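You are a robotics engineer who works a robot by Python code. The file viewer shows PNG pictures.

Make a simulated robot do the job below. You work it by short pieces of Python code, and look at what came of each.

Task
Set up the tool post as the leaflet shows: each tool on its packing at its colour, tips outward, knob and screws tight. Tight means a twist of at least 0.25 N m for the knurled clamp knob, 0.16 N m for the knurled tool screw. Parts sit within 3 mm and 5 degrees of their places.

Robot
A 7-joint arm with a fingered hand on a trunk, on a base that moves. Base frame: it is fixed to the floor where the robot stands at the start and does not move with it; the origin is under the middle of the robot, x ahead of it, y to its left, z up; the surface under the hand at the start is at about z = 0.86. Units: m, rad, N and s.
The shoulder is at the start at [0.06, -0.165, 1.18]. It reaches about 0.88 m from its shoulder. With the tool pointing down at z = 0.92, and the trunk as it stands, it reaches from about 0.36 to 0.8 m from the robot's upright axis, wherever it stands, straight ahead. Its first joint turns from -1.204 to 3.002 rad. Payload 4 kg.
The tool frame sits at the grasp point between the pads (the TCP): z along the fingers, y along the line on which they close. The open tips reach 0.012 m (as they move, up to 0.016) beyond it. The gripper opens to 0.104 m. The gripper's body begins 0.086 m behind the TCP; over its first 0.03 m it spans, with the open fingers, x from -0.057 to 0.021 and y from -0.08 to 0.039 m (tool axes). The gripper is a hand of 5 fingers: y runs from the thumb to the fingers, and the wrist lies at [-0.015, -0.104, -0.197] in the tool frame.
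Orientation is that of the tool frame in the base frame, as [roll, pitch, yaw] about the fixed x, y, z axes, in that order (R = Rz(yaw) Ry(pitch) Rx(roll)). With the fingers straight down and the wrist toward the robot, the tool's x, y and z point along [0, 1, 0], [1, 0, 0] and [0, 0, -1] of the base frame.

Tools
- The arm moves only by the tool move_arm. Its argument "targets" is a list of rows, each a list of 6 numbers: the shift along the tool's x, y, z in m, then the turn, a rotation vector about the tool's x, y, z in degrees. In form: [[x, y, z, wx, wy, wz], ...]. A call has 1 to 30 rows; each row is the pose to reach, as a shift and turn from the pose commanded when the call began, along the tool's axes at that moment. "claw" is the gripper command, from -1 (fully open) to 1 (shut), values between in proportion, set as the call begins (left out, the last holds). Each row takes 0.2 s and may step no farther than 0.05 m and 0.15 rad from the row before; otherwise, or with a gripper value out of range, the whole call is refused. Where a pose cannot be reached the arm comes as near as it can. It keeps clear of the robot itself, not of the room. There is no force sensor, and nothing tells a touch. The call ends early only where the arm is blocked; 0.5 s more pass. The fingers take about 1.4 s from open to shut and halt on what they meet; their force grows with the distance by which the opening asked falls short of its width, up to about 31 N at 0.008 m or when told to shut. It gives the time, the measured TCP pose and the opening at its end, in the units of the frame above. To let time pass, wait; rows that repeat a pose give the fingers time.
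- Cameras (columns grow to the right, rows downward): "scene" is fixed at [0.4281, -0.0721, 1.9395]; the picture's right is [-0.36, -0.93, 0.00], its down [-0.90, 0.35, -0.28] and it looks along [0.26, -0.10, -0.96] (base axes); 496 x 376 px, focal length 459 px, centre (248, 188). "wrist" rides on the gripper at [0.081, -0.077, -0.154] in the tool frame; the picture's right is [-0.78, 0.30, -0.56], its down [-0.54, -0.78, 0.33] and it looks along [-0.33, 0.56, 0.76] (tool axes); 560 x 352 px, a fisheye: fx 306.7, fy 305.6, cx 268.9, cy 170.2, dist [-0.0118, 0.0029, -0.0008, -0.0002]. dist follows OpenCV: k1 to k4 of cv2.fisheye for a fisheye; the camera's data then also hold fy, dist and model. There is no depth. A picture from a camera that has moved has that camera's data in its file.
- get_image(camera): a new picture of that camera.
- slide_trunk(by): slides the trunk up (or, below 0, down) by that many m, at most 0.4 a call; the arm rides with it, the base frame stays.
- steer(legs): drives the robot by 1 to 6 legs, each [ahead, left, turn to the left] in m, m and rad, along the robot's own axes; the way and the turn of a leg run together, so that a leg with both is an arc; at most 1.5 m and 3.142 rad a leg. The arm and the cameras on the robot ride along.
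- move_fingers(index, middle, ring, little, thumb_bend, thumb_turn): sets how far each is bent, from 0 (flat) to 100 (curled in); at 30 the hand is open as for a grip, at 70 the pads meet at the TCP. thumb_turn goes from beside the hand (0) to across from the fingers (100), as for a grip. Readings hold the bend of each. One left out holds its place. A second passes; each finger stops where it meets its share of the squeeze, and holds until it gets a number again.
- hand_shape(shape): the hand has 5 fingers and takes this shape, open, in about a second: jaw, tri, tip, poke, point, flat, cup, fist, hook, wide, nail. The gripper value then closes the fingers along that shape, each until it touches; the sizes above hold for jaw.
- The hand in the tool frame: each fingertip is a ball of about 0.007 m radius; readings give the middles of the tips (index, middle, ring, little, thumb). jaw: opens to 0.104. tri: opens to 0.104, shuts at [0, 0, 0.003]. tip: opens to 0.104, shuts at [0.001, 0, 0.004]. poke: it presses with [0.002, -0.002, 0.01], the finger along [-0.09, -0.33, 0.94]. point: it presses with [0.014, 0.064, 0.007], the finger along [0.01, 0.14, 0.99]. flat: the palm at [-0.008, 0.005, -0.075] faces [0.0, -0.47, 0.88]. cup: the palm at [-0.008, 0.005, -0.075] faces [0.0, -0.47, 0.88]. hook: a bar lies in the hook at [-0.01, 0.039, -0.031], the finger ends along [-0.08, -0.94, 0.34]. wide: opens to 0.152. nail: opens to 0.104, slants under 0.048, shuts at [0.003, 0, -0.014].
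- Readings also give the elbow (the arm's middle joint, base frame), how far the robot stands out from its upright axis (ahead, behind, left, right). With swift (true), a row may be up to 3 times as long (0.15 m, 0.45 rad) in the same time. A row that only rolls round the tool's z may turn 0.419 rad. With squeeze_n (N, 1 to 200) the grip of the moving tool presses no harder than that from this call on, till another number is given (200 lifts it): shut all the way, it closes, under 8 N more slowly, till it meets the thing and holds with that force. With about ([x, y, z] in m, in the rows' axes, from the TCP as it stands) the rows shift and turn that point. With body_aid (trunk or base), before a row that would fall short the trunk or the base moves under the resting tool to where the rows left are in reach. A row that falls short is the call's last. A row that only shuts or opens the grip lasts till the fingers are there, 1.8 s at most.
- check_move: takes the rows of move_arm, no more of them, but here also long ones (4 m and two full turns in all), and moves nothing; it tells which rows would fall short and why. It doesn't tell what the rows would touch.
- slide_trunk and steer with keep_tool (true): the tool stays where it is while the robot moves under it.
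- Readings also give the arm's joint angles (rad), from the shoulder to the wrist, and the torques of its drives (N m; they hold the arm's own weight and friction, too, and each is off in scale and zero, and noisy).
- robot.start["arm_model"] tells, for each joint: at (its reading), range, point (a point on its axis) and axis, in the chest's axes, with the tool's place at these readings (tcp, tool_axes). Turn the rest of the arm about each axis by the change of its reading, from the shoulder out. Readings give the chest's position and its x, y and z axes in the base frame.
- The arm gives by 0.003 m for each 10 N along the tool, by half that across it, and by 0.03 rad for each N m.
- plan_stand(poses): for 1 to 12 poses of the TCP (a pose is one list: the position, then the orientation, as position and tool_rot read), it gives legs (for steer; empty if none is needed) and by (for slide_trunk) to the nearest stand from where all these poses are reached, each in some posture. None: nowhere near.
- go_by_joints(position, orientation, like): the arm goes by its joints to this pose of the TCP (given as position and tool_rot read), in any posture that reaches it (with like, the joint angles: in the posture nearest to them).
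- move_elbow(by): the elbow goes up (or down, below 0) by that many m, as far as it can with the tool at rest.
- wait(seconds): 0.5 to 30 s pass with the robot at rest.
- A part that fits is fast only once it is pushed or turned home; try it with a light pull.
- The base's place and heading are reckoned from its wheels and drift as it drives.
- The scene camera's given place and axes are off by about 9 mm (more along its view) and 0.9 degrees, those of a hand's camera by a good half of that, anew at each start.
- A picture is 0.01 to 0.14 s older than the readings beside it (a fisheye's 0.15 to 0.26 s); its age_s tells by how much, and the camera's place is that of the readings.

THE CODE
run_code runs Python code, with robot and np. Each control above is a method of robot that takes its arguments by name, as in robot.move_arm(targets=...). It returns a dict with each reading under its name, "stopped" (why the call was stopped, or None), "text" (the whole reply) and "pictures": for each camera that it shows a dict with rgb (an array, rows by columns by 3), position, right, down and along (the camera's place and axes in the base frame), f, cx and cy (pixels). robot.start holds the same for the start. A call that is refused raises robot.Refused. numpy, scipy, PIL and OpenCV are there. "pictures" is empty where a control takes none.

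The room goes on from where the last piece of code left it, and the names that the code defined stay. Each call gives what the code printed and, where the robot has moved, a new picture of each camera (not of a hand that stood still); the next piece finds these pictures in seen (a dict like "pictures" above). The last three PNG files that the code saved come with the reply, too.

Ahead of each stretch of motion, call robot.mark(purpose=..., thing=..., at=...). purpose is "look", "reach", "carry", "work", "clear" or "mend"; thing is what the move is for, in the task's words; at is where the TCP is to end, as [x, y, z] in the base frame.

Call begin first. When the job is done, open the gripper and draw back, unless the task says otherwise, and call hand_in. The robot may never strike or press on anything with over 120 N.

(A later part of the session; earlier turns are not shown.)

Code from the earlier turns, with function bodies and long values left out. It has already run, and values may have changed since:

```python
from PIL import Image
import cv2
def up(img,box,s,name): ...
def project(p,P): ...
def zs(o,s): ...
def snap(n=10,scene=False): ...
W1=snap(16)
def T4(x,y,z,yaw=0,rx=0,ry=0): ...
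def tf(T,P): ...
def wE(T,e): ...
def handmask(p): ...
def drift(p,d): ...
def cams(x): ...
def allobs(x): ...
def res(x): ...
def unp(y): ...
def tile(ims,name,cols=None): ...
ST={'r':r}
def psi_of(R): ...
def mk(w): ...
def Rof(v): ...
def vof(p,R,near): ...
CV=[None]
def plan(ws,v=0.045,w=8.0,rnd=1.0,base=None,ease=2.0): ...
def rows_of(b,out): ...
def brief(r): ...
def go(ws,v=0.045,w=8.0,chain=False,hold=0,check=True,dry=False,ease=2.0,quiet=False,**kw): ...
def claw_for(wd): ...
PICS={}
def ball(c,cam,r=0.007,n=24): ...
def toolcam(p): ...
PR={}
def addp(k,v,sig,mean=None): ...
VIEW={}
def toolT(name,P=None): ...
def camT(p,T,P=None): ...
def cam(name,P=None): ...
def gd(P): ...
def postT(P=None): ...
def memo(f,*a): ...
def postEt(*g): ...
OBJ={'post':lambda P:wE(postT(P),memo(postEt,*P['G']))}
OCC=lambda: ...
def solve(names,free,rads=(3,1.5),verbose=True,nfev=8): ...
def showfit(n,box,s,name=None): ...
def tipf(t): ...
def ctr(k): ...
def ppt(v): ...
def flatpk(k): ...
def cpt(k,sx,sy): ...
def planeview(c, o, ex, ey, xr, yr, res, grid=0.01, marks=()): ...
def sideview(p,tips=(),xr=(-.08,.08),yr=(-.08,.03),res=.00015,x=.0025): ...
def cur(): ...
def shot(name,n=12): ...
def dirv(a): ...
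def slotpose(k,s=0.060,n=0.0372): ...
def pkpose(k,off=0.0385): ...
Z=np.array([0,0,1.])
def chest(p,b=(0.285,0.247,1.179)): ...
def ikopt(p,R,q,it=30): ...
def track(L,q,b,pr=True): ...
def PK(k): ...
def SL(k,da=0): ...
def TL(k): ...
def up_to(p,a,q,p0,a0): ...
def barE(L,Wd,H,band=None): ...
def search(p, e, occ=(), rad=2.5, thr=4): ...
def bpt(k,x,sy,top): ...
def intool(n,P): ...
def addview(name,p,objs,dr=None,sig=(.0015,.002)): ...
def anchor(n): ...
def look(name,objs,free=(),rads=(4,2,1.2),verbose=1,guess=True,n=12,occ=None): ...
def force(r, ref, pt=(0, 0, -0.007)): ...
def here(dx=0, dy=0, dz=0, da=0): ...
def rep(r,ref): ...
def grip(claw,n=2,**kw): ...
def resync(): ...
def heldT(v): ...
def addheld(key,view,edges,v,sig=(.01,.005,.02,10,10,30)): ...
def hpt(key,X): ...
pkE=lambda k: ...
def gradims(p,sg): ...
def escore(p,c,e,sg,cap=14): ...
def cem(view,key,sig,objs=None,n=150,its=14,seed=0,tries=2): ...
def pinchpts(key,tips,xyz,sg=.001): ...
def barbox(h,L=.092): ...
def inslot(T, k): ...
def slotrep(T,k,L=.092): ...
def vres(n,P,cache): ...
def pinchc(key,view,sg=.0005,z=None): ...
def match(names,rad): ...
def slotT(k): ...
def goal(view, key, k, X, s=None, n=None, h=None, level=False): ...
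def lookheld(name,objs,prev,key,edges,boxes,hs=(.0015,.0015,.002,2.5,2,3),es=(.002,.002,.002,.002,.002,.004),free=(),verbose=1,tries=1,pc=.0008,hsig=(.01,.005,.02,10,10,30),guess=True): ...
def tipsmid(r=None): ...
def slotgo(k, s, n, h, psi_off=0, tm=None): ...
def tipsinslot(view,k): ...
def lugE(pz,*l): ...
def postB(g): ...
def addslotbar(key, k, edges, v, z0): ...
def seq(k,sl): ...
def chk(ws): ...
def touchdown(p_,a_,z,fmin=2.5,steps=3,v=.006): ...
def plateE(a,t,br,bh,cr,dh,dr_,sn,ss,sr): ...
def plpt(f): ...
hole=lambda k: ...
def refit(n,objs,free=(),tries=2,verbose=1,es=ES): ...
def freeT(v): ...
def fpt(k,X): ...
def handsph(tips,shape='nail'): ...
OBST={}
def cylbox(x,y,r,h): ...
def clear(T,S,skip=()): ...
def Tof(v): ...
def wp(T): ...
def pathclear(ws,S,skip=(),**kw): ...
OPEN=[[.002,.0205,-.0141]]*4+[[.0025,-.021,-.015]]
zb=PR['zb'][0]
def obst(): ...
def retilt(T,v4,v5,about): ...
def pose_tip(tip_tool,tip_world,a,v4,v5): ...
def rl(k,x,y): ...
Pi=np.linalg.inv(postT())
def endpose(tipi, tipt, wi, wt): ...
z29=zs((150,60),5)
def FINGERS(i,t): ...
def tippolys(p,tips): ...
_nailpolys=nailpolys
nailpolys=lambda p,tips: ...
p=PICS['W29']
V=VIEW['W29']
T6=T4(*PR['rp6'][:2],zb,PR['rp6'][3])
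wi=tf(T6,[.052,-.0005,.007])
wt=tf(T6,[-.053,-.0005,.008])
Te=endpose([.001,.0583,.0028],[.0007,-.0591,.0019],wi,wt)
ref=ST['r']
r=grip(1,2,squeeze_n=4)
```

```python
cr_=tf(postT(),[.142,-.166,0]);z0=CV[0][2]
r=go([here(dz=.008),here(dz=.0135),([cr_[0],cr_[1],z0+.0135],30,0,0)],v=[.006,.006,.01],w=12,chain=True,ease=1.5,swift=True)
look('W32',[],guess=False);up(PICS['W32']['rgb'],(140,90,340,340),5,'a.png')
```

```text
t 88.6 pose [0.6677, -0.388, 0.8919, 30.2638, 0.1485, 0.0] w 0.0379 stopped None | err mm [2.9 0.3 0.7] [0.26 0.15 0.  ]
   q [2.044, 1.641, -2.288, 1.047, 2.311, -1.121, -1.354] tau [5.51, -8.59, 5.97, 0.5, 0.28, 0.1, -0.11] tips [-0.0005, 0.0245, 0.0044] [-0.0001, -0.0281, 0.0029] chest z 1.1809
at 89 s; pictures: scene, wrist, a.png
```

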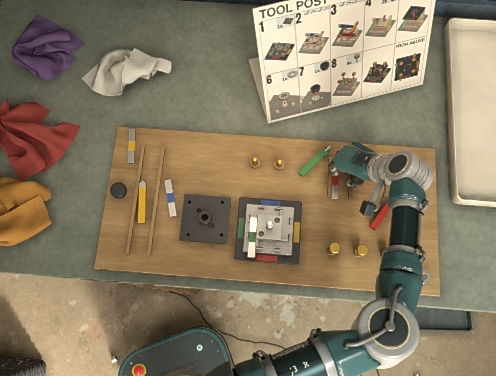

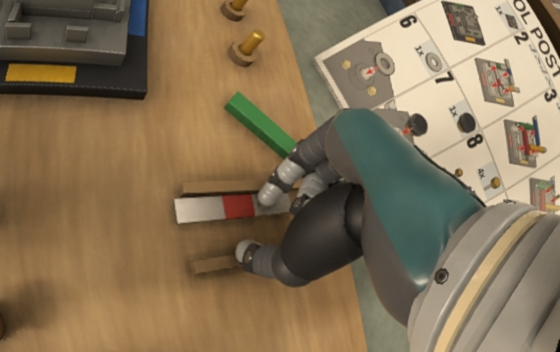

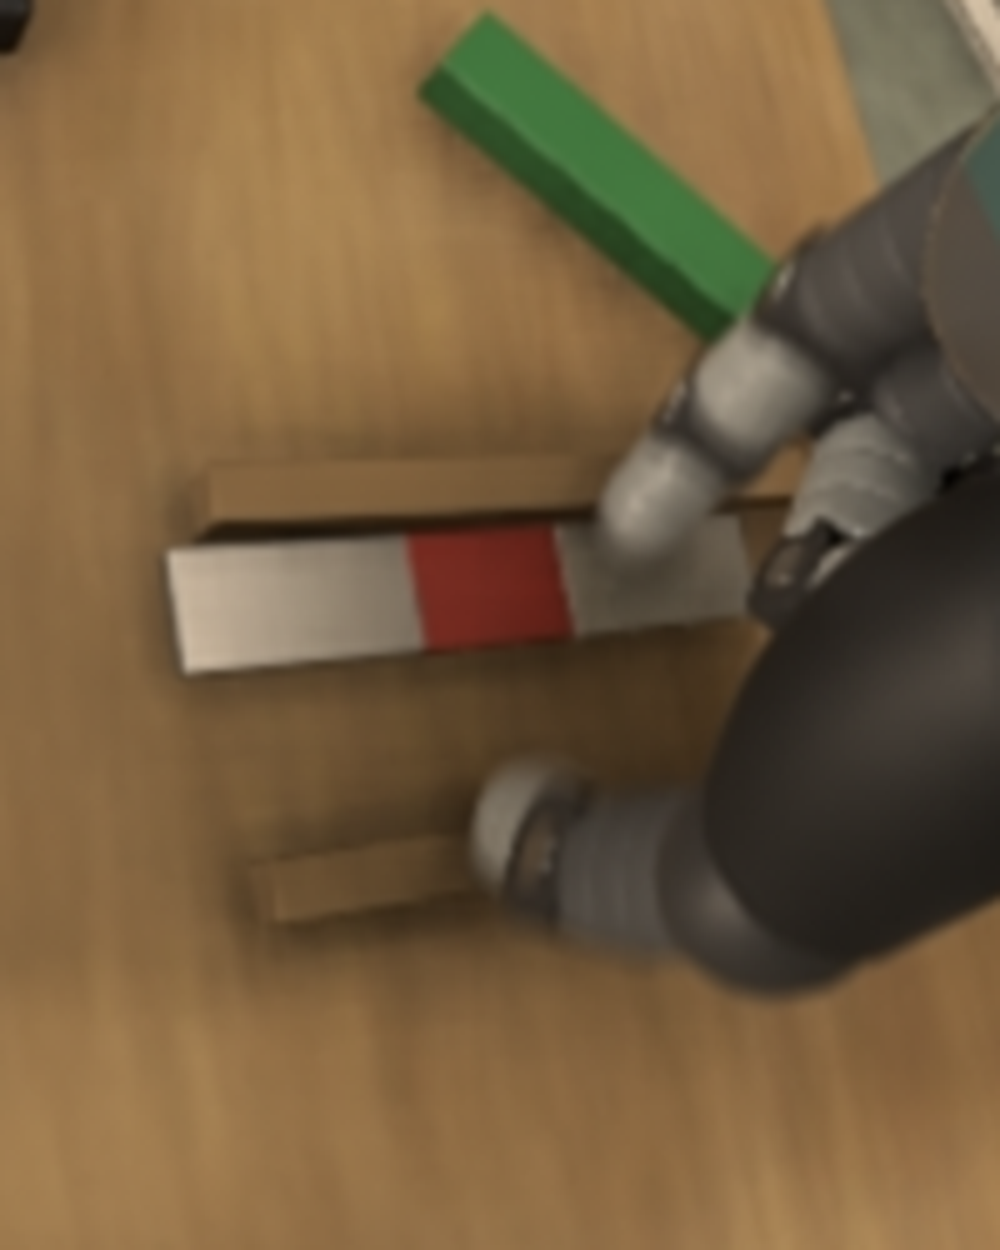

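```python
p=PICS['W32'];refit('W32',['post','railA','railB','rp6'],tries=1);anchor('W32')
SH=[[.001,.006,.004]]*4+[[.001,-.007,.003]]
def pw(u,v,h): return tf(postT(),[u/1000,v/1000,h/1000])
a0=PR['post'][2]
Ta=pose_tip(SH[4],pw(192,-156,22),a0,0,0);Tb=pose_tip(SH[4],pw(192,-156,10),a0,0,0);Tc=pose_tip(SH[4],pw(187.5-57,-156,10),a0,0,0)
pathclear([wp(Ta),wp(Tb),wp(Tc)],handsph(SH,'tip'))
robot.mark(purpose='mend',thing='red packing',at=list(Tc[:3,3]))
r=go([wp(Ta),wp(Tb)],v=[.02,.006],chain=True,claw=1,squeeze_n=10);print(r['fingertips'])
look('W33',[],guess=False);refit('W33',['post','railA','rp6'],tries=1)
print((tf(np.linalg.inv(postT())@toolT('W33'),np.array(ST['r']['fingertips'])[[0,4]])*1000).round(1))
tile([showfit('W33',(170,110,330,310),5),sideview(PICS['W33'],[r['fingertips'][i] for i in(0,4)],xr=(-.06,.06),res=.00015)],'a.png')
```

```text
e_W32 [-0.0008 -0.0007 -0.0004 -0.0009 -0.0012 -0.0006] +- [0.0001 0.0001 0.0002 0.0018 0.0016 0.0009]
{'W32': (118, 0.22)} cost 40.0 1.2
{'board': (np.float64(2.0), 0.67, 0), 'railA': (np.float64(3.2), 0.67, 15), 'railB': (np.float64(10.6), 0.0, 15), 'gt': (np.float64(13.0), 0.63, 3)}
t 92.0 pose [0.7231, -0.4007, 0.8844, -25.3704, -0.034, 0.0] w 0.0001 stopped None | err mm [2.9 3.8 1.9] [-0.1  -0.03  0.  ]
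   q [1.827, 1.653, -2.093, 1.356, 1.471, -0.667, 0.216] tau [5.98, -5.64, 6.03, 0.16, -0.06, 0.87, -0.2] tips [0.0023, 0.0033, 0.0038] [-0.0009, -0.0058, 0.0028] chest z 1.179
[[0.0023, 0.0033, 0.0038], [-0.0082, -0.0034, -0.0529], [-0.0252, -0.006, -0.0612], [-0.0372, -0.0065, -0.0667], [-0.0009, -0.0058, 0.0028]]
e_W33 [-0.002  -0.0001  0.0016 -0.0007  0.0003  0.0012] +- [0.0001 0.0002 0.0004 0.0019 0.0019 0.0014]
{'W33': (71, 0.2)} cost 17.0 3.4
[[ 200.9 -152.1   12.2]
 [ 191.8 -155.3   13.2]]
at 92 s; pictures: scene, wrist, a.png
```

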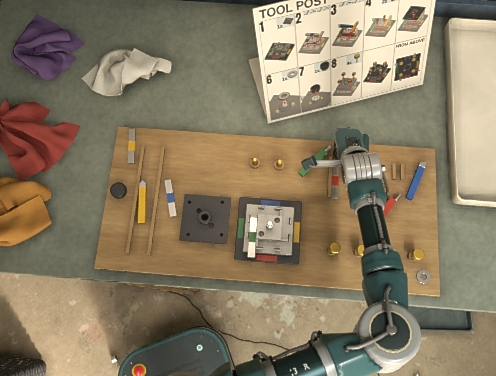

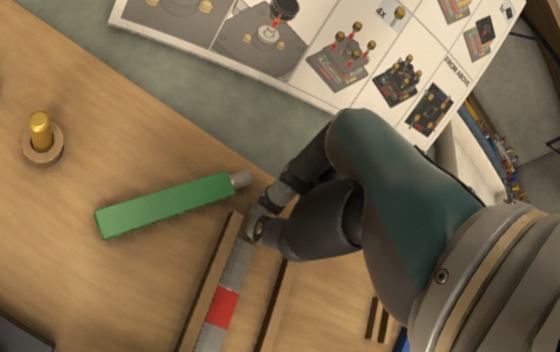

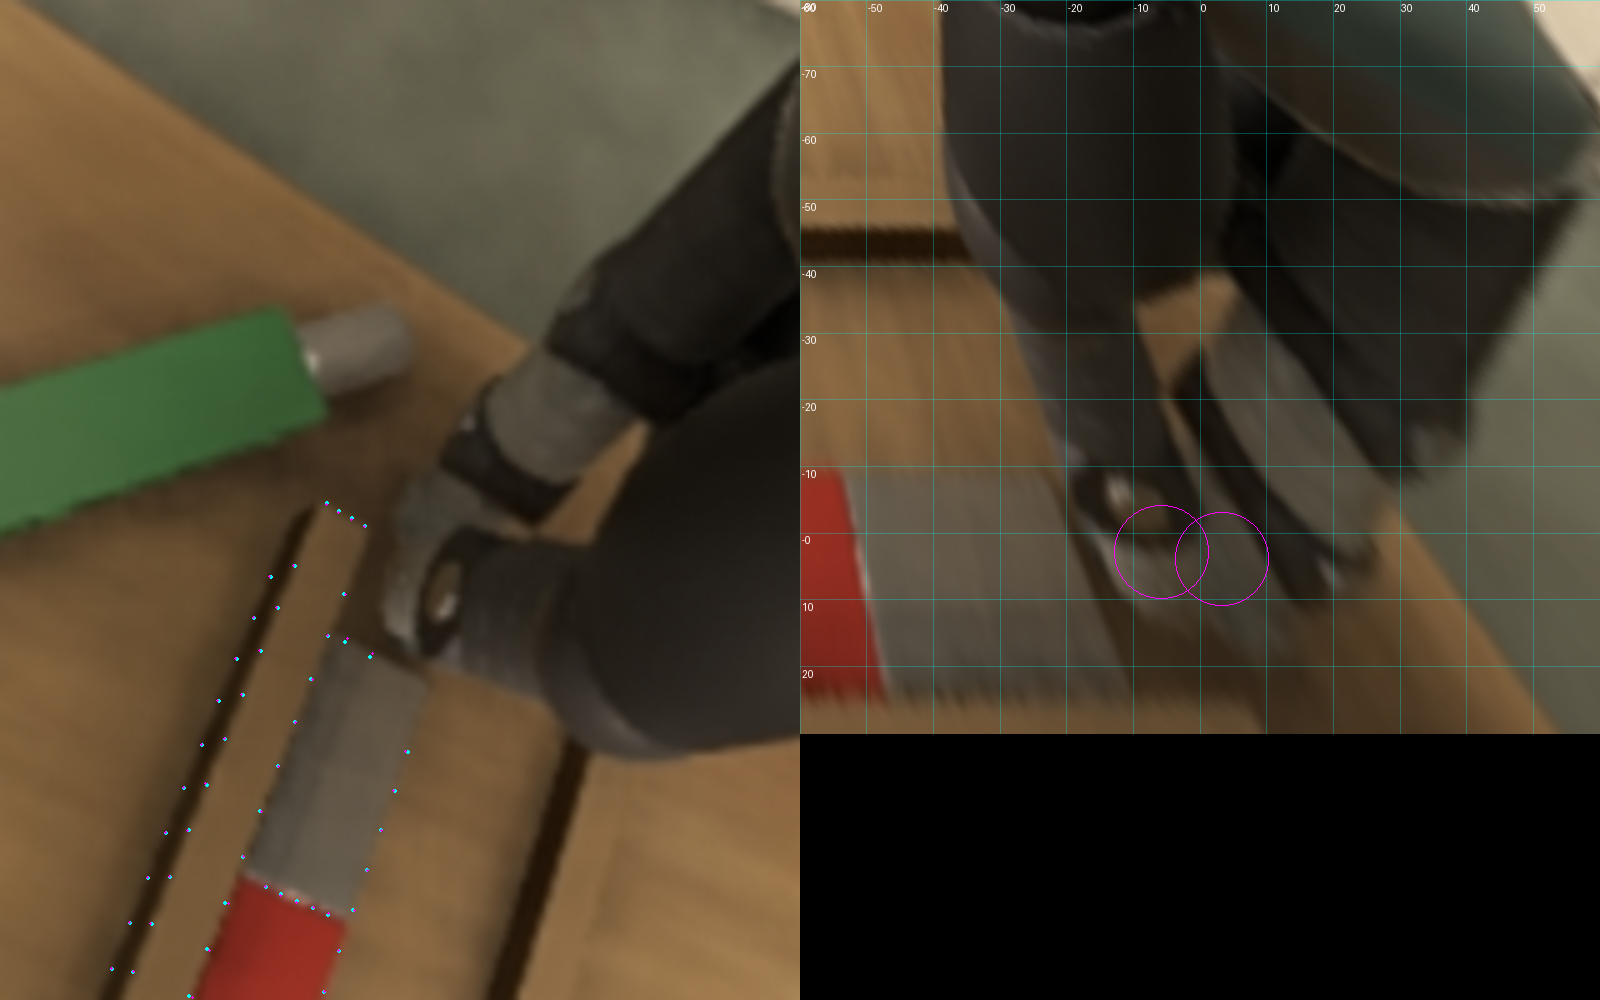

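```python
anchor('W33');ref=ST['r']
w1=here(dx=-.002,dz=-.004);w2=here(dx=-.002,dy=-.063,dz=-.004)
r=go([w1,w2],v=[.003,.012],chain=True,ease=1.5);rep(r,ref)
addp('rp7',[*pw(79,-155,0)[:2],a0],[.03,.02,10]);OBJ['rp7']=flatpk('rp7')
look('W34',[],guess=False);refit('W34',['post','railA'],tries=1)
cem('W34','rp7',[.004,.003,3],n=80,its=11,tries=2);VIEW['W34']['objs'].append('rp7');solve(['W34'],['rp7'],(2,1.2))
print(tf(np.linalg.inv(postT()),np.r_[PR['rp7'][:2],zb]));showfit('W34',(130,150,330,352),6,'a.png')
```

```text
t 94.3 pose [0.666, -0.3777, 0.8832, -25.3138, -0.4923, 0.1719] w 0.0001 stopped None | err mm [ 3.9 -1.2  1.7] [-0.11 -0.47  0.02]
   q [1.789, 1.85, -2.007, 1.587, 1.326, -0.707, 0.29] tau [-0.3, -3.5, 3.63, 2.62, 0.29, -0.67, -0.22] tips [0.0028, 0.0037, 0.0039] [-0.0023, -0.0038, 0.0016] chest z 1.179
z 0.8832 cmd 0.8815 F [ 7.2 -5.8  1.5] tips [0.0028, 0.0037, 0.0039] [-0.0023, -0.0038, 0.0016] w 0.0001
e_W34 [ 0.0011  0.0001 -0.0004 -0.0002 -0.001   0.0001] +- [0.0001 0.0001 0.0002 0.0017 0.0019 0.001 ]
{'W34': (55, 0.2)} cost 13.6 0.8
rp7 [  0.6161  -0.3517 -29.049 ] +- [0.0002 0.0002 0.2883]
e_W34 [ 0.0011  0.0001 -0.0004 -0.0001 -0.001   0.0002] +- [0.0001 0.0001 0.0002 0.0017 0.0019 0.001 ]
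{'W34': (79, 0.2)} cost 20.2 1.0
[ 0.0824 -0.1536  0.    ]
at 94 s; pictures: scene, wrist, a.png
```

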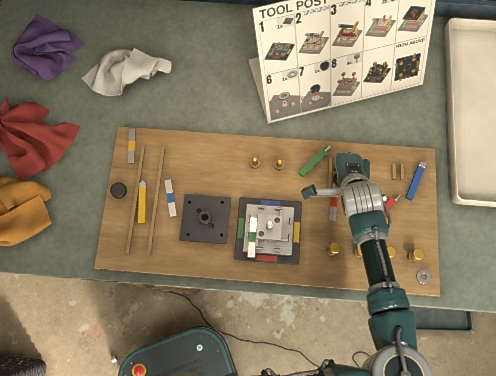

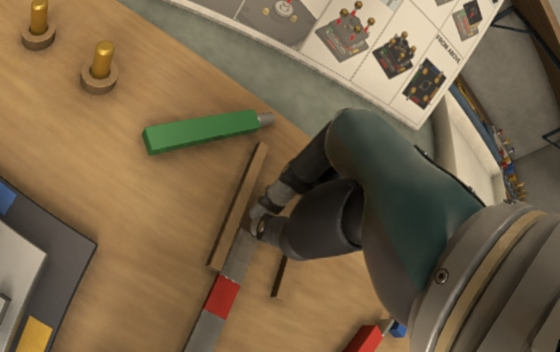

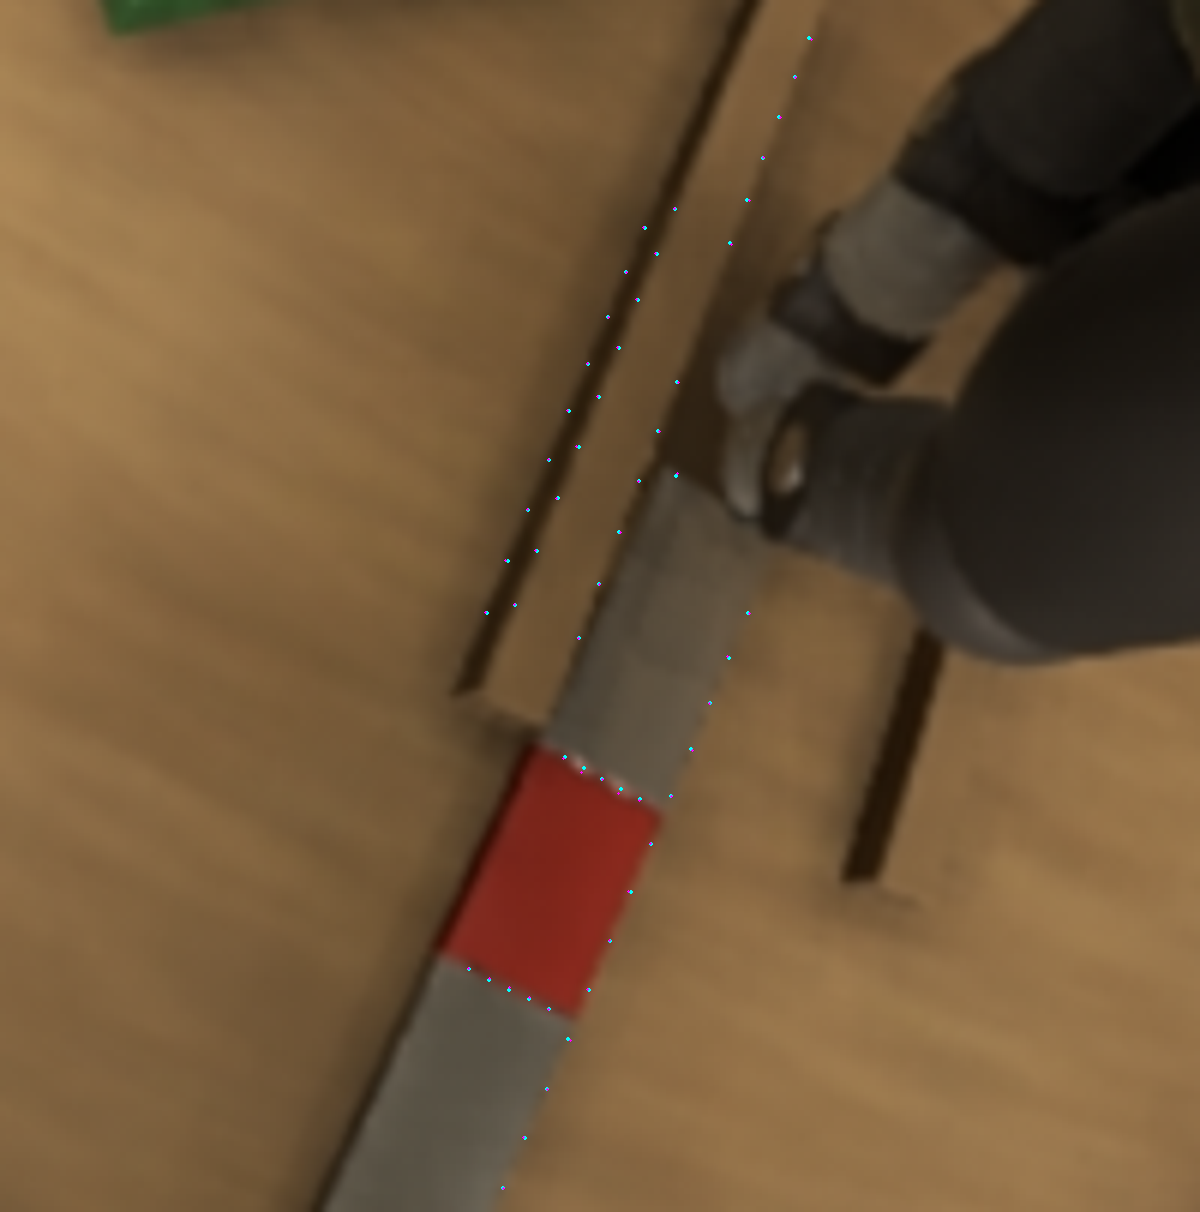

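```python
OBST['gt']=(T4(.731,-.34,zb,-66),[(-.046,.06,-.008,.008,0,.012)])
anchor('W34');p_,a_=pkpose('rp7',0.0003)
robot.mark(purpose='mend',thing='red packing',at=[*p_[:2],zb-.007])
r=go([here(dy=.003,dz=.012),(p_+Z*(zb+.04),a_)],v=.02,chain=True,quiet=True)
ST['r']=robot.hand_shape(shape='nail')
pathclear([(p_+Z*(zb+.007),a_),(p_+Z*(zb-.0065),a_)],handsph(OPEN))
r=go([(p_+Z*(zb+.007),a_)],v=.008,chain=True,claw=claw_for(.026))
look('W35',[],guess=False);refit('W35',['post','rp7','railA'],tries=1);print(intool('W35',np.r_[PR['rp7'][:2],zb]),anchor('W35'))
showfit('W35',(130,110,330,310),6,'a.png')
```

```text
{'board': (np.float64(0.5), 0.93, 15), 'railA': (np.float64(7.5), 0.93, 0), 'railB': (np.float64(9.7), 0.93, 17), 'post': (np.float64(28.3), 0.93, 9)}
t 101.0 pose [0.6181, -0.3517, 0.8732, 60.8597, -0.034, 0.4011] w 0.0268 stopped None | err mm [-0.5  1.4 -3.3] [-0.09 -0.03  0.4 ]
   q [1.92, 1.632, -2.251, 1.052, 2.372, -1.391, -1.822] tau [6.36, -6.98, 6.18, 0.58, 0.51, -0.2, -0.11] tips [0.002, 0.0187, -0.0147] [0.0022, -0.0235, -0.014] chest z 1.1779
e_W35 [-0.0026 -0.0016 -0.0005 -0.0004 -0.0014 -0.0001] +- [0.0002 0.0002 0.0003 0.0016 0.0015 0.0012]
{'W35': (100, 0.2)} cost 26.2 4.8
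[0.0003 0.0025 0.0028] [ 0.6152 -0.354   0.8723 60.8576  0.0009  0.3516]
at 101 s; pictures: scene, wrist, a.png
```

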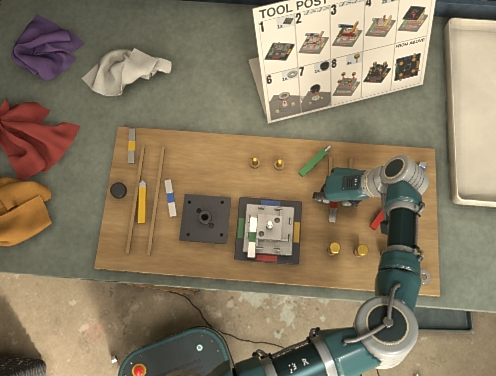

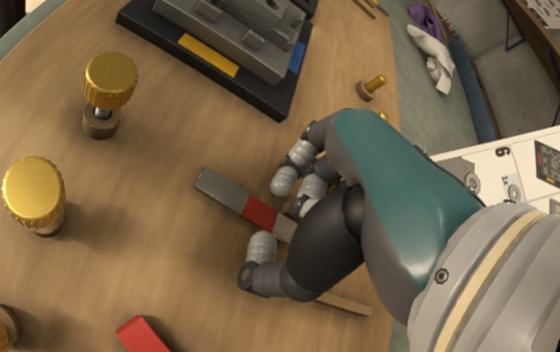

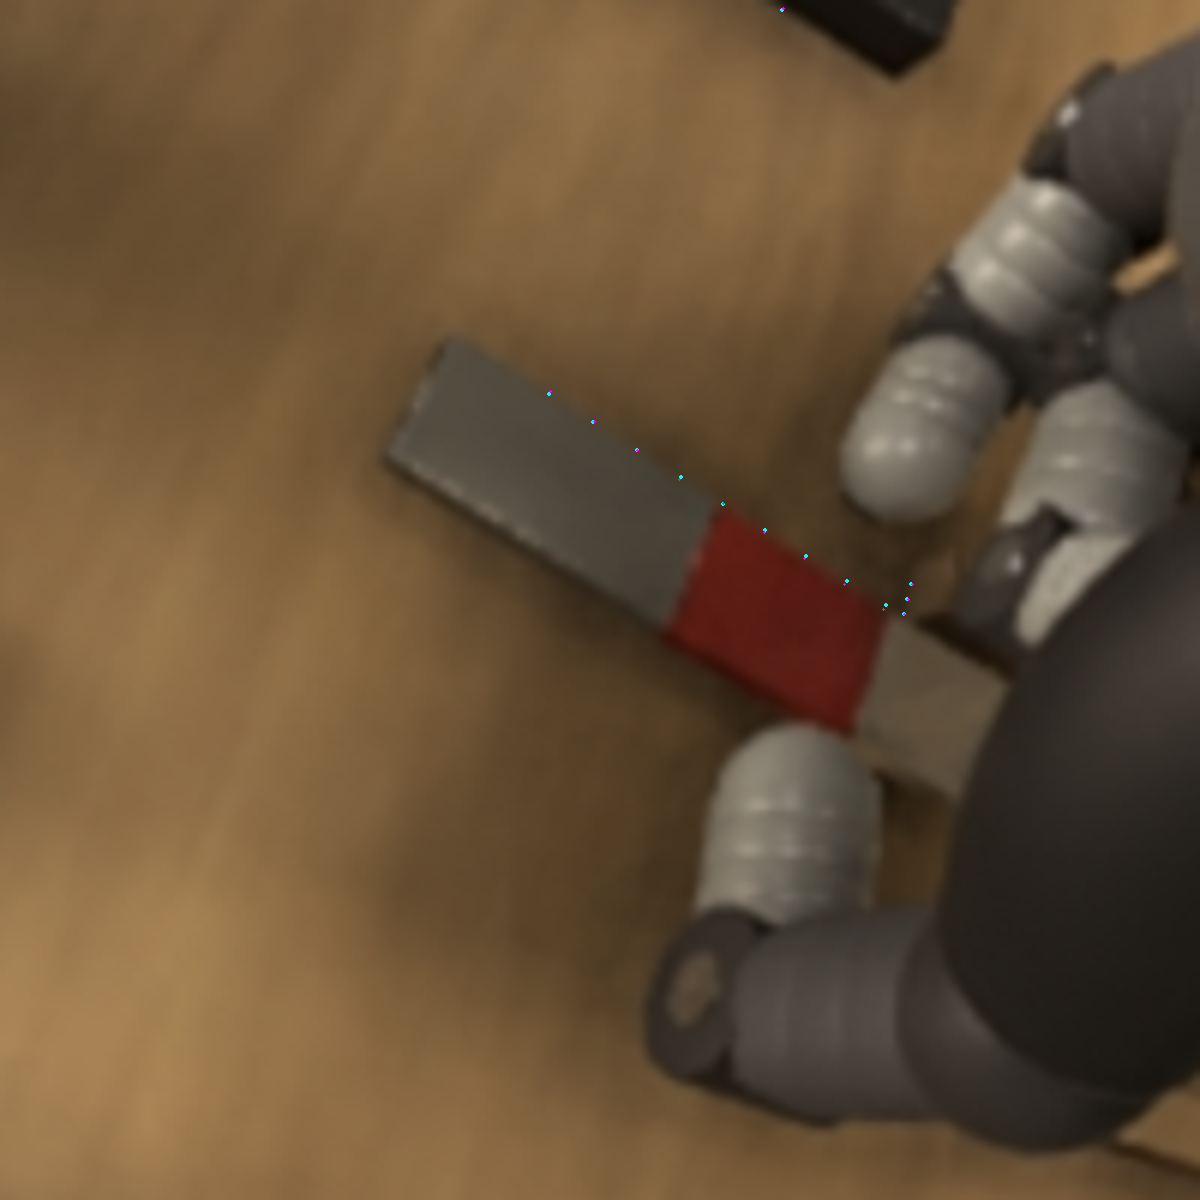

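```python
import inspect, time
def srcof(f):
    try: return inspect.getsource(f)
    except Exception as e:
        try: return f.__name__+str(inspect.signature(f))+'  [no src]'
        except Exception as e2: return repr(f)
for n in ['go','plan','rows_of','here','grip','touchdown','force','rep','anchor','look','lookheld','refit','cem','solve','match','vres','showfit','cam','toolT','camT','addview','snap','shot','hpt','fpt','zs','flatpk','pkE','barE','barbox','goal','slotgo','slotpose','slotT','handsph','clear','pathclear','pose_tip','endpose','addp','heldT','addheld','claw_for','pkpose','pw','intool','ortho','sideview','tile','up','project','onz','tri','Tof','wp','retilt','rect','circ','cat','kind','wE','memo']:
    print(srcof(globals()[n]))
```

```text
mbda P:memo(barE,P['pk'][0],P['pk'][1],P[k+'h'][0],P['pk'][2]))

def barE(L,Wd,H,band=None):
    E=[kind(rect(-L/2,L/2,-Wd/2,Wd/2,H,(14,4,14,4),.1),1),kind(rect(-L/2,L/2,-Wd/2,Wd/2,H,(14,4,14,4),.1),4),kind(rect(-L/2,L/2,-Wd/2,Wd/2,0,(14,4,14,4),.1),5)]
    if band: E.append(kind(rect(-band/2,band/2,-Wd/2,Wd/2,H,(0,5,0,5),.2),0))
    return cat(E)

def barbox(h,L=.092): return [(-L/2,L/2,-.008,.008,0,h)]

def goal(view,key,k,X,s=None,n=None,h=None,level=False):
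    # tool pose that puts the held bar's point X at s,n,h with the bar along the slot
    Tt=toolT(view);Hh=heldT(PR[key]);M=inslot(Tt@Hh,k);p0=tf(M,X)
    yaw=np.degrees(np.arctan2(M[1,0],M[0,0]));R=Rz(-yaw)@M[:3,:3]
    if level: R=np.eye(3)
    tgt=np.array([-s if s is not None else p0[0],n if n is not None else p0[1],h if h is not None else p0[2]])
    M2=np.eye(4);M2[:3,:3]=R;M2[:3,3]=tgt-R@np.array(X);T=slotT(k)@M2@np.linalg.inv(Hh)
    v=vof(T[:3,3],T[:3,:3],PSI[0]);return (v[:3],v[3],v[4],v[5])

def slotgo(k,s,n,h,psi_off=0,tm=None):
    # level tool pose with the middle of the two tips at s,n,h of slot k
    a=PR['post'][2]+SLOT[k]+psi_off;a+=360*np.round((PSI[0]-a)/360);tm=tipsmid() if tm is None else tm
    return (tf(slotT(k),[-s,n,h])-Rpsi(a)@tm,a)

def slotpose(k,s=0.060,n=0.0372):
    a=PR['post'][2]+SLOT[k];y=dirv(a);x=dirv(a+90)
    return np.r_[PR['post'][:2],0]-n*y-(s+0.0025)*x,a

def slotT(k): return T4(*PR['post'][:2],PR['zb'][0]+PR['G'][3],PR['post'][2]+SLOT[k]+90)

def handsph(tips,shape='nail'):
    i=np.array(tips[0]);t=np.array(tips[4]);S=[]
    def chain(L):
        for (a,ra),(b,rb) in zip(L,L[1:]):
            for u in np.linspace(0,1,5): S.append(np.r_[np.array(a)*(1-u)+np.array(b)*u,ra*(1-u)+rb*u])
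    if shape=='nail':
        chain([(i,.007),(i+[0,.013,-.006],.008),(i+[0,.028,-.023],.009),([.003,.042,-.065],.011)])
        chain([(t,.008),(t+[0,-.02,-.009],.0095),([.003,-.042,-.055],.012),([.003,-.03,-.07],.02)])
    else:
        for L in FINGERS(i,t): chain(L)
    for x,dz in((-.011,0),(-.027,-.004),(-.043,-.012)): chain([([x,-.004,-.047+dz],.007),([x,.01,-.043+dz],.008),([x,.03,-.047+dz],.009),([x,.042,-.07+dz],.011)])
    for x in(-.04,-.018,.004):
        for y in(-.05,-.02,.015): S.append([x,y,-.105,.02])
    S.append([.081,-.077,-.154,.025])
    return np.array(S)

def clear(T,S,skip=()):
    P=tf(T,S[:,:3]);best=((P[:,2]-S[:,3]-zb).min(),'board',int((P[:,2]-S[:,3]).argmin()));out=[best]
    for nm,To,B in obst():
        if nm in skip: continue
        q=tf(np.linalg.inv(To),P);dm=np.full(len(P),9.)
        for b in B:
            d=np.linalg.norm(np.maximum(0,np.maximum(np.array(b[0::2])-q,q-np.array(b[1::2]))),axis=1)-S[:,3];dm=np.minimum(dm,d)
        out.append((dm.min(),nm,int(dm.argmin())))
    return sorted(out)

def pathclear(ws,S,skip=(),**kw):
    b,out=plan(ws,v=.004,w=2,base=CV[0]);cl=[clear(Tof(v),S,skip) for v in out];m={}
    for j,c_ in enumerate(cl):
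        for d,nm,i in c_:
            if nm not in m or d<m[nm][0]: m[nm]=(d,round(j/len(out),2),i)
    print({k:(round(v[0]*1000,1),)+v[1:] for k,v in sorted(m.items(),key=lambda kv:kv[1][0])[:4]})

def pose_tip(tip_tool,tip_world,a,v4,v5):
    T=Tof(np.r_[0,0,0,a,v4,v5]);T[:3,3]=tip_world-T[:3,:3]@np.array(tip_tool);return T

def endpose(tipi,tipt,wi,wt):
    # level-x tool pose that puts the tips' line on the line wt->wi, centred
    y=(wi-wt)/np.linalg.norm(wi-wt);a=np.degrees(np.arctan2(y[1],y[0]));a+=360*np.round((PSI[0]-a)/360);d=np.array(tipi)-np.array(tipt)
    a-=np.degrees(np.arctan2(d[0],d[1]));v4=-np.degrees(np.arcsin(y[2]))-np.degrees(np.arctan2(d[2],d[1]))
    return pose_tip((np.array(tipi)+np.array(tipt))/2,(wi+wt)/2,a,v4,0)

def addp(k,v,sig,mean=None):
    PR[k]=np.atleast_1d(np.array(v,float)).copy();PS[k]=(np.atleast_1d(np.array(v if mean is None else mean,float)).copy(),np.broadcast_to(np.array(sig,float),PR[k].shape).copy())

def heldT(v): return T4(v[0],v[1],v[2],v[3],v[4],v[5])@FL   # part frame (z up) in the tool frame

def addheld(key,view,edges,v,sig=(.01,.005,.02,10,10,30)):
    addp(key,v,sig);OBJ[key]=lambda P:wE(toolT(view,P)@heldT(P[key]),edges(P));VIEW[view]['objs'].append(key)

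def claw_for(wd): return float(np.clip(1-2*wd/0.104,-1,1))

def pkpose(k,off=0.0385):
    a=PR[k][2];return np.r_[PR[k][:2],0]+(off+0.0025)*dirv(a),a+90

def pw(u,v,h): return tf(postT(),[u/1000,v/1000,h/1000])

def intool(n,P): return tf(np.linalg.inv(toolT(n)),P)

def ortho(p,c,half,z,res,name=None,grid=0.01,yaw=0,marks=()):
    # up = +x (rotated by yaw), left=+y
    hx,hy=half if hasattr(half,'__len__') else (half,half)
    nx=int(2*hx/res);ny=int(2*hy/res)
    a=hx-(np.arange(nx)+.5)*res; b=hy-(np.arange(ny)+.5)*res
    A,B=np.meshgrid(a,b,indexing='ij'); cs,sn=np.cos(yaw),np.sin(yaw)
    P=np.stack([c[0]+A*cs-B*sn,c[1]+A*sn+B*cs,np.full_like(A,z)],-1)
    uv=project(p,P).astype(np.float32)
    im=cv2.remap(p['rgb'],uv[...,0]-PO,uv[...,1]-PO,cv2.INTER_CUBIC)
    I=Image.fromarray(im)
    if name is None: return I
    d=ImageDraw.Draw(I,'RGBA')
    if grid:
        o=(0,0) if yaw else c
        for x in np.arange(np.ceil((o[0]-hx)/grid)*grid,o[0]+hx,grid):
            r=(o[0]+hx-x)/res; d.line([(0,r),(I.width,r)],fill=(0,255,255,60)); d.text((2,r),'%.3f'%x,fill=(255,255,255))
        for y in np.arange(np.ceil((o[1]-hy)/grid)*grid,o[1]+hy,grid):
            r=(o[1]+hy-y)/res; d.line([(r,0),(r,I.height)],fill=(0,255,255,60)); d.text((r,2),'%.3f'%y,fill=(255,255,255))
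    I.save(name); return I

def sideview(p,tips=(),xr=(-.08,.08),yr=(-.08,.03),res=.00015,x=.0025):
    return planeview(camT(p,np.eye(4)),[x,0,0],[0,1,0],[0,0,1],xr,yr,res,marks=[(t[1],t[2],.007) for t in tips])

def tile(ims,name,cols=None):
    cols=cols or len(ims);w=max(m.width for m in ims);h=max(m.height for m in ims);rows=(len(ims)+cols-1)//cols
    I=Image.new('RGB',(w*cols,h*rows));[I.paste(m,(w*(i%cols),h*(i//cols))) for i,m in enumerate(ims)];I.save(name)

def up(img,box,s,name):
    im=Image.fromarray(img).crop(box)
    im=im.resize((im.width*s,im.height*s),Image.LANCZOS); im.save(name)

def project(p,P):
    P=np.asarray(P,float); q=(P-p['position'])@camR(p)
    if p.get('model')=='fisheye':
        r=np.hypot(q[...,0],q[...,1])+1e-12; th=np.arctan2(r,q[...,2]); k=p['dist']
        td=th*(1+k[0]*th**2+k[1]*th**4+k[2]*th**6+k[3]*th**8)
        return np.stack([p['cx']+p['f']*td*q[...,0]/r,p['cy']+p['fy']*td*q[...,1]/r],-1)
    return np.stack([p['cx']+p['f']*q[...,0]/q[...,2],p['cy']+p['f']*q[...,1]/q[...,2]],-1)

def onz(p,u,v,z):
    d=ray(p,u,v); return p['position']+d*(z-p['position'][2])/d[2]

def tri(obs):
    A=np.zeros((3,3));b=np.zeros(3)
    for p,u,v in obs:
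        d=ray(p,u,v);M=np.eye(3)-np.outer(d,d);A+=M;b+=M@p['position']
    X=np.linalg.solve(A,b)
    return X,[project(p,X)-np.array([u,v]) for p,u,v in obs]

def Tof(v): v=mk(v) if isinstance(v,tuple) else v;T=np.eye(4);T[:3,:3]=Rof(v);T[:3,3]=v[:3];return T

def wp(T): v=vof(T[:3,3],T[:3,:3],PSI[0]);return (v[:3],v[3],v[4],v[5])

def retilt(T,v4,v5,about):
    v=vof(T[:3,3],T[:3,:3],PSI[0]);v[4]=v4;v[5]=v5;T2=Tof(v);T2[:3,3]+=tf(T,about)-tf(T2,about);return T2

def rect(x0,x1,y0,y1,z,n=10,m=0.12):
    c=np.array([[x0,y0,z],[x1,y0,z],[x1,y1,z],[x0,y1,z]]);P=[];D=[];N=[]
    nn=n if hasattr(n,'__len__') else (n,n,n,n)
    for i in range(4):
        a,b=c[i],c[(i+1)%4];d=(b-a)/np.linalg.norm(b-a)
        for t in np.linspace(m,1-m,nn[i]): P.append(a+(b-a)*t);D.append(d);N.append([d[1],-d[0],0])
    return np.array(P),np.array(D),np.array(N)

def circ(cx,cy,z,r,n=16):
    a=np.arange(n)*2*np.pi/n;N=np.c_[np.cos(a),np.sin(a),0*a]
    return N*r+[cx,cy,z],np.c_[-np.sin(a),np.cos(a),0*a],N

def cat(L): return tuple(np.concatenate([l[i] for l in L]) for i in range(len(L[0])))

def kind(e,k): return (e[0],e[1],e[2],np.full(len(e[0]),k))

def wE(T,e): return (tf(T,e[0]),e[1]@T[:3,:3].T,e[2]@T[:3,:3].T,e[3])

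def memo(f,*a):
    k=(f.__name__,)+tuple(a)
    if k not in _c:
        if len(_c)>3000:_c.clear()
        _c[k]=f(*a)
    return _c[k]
at 101 s; pictures: none, as the robot has not moved
```

```python
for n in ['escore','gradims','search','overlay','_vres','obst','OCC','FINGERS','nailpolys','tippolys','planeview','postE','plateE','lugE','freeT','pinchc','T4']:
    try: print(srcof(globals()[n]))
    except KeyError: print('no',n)
print({k:np.round(v,4).tolist() for k,v in PR.items() if not k.startswith('e_')})
Image.fromarray(PICS['W35']['rgb']).resize((1680,1056),Image.LANCZOS).save('w.png')
S5=snap(12,True); up(S5['rgb'],(0,0,496,376),3,'s.png')
```

```text
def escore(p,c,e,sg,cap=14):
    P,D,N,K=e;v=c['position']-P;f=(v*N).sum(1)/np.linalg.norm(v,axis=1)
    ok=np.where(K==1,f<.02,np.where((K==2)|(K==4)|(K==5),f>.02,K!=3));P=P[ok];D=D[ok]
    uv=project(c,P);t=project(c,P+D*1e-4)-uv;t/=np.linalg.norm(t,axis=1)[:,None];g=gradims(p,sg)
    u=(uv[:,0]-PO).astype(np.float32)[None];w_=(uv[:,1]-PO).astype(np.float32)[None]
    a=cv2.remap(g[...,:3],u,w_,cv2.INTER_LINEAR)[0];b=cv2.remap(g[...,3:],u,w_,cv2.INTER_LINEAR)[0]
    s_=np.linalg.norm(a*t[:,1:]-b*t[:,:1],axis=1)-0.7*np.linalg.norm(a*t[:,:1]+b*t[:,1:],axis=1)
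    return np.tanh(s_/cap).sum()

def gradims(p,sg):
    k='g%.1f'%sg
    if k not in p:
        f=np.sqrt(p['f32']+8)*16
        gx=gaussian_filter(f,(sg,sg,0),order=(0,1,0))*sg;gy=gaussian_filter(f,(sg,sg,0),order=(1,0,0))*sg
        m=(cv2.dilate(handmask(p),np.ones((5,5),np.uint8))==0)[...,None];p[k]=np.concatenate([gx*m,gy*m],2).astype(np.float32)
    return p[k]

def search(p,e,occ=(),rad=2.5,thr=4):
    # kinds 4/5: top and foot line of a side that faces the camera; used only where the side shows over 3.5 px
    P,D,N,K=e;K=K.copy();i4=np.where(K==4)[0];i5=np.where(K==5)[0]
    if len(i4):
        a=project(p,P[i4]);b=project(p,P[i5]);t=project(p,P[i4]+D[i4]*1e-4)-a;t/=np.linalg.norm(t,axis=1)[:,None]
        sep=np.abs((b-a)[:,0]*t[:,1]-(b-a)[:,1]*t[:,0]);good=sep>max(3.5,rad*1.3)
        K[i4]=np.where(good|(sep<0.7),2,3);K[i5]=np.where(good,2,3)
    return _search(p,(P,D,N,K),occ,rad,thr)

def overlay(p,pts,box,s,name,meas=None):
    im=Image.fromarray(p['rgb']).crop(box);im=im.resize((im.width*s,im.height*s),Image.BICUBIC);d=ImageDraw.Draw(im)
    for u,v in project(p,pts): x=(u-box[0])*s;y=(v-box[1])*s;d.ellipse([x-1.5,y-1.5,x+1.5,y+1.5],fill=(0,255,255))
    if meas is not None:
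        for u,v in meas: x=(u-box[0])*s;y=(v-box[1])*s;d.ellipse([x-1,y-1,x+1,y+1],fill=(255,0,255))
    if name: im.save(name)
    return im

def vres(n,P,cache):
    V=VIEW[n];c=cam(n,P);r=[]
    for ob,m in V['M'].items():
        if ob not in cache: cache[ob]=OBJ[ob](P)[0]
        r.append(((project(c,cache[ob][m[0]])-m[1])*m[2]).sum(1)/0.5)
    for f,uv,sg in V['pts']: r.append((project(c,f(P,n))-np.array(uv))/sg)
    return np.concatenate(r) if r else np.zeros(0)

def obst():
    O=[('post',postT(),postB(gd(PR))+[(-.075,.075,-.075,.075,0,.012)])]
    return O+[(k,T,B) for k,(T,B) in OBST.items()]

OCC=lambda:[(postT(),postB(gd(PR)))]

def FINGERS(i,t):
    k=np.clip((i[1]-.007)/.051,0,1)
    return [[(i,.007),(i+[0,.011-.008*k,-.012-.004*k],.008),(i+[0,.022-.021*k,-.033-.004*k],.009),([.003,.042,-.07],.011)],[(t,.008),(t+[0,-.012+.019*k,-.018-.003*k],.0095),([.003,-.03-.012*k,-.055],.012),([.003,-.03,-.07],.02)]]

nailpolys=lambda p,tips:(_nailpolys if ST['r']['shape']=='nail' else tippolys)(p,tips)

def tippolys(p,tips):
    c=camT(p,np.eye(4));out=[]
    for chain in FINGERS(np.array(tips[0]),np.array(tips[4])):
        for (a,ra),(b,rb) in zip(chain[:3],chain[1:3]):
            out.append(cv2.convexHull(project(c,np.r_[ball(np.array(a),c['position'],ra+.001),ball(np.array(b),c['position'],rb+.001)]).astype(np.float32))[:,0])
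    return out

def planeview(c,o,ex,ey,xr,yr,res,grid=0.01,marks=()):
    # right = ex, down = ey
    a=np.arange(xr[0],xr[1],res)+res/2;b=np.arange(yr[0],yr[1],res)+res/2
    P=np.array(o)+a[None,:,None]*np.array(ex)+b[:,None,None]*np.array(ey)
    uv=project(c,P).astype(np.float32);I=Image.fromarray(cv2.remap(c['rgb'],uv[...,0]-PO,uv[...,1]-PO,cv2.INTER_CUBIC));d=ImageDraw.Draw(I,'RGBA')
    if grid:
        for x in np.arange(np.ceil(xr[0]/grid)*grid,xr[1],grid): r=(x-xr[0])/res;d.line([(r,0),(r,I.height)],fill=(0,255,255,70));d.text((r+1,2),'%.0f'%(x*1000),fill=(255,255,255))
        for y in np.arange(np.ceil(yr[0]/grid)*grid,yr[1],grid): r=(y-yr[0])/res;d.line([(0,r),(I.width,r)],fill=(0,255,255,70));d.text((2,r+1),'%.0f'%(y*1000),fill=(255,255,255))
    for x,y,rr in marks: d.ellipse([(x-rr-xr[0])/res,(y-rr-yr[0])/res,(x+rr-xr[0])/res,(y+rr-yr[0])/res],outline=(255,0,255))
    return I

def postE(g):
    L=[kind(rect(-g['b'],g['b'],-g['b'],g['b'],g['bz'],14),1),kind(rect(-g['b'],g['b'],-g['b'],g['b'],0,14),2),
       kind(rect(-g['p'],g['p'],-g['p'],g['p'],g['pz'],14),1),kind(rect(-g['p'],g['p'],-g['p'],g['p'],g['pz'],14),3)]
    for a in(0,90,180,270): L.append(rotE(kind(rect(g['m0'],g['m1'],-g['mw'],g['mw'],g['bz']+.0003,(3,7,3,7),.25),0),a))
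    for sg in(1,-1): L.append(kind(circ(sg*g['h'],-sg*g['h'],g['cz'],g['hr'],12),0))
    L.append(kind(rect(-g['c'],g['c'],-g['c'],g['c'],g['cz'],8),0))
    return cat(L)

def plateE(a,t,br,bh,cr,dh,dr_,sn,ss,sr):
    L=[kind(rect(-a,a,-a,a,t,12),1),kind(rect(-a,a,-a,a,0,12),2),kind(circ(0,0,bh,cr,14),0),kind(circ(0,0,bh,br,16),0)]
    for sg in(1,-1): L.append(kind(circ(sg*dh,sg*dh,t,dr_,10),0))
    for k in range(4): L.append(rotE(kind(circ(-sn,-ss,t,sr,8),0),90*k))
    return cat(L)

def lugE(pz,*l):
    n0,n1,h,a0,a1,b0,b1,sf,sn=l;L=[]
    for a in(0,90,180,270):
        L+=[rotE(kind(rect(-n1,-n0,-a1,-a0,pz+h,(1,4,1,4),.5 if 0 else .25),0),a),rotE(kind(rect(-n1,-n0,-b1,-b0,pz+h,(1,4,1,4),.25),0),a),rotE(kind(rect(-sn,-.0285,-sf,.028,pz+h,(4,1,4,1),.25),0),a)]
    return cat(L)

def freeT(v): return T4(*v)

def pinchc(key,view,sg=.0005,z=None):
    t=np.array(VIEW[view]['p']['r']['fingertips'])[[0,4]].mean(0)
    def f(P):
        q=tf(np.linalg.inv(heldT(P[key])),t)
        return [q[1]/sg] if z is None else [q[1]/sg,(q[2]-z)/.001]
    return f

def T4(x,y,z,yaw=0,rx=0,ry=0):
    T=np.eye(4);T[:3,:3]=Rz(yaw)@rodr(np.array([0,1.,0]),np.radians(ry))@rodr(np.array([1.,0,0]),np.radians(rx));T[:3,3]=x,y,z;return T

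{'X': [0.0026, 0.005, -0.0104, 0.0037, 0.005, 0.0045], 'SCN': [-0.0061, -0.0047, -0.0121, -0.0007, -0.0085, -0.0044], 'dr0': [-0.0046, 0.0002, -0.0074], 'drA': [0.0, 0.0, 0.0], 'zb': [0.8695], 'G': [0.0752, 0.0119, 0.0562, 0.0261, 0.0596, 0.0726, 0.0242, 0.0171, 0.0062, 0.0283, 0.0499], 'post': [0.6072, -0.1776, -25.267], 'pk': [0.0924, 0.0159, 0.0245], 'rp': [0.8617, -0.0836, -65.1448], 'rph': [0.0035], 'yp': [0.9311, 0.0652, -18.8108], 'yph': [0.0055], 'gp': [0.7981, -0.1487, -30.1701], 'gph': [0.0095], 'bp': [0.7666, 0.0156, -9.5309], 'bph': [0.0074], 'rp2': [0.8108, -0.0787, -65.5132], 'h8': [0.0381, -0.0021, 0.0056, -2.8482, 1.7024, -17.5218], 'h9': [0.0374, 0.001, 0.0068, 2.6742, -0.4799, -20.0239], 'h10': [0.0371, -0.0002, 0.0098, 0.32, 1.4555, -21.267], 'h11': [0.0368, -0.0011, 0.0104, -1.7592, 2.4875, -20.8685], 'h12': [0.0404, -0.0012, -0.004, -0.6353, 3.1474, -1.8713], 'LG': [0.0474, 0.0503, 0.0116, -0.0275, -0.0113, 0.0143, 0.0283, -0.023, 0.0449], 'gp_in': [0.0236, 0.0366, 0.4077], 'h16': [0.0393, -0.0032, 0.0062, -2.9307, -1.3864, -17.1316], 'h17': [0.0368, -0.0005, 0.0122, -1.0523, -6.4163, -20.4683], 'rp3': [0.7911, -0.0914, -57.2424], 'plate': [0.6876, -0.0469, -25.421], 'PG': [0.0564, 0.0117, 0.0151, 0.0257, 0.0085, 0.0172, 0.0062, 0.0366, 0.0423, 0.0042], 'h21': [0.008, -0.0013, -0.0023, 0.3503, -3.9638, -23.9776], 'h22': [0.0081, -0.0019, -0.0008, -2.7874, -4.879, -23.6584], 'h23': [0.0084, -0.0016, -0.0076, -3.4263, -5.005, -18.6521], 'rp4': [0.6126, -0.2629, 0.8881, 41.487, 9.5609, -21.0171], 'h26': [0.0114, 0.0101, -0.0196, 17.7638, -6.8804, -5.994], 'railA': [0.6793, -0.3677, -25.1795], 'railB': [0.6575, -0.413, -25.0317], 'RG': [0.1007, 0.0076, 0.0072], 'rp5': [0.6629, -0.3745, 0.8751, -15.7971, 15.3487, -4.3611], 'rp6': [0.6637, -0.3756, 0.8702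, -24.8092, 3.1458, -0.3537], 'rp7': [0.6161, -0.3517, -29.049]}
at 101 s; pictures: w.png, s.png
```

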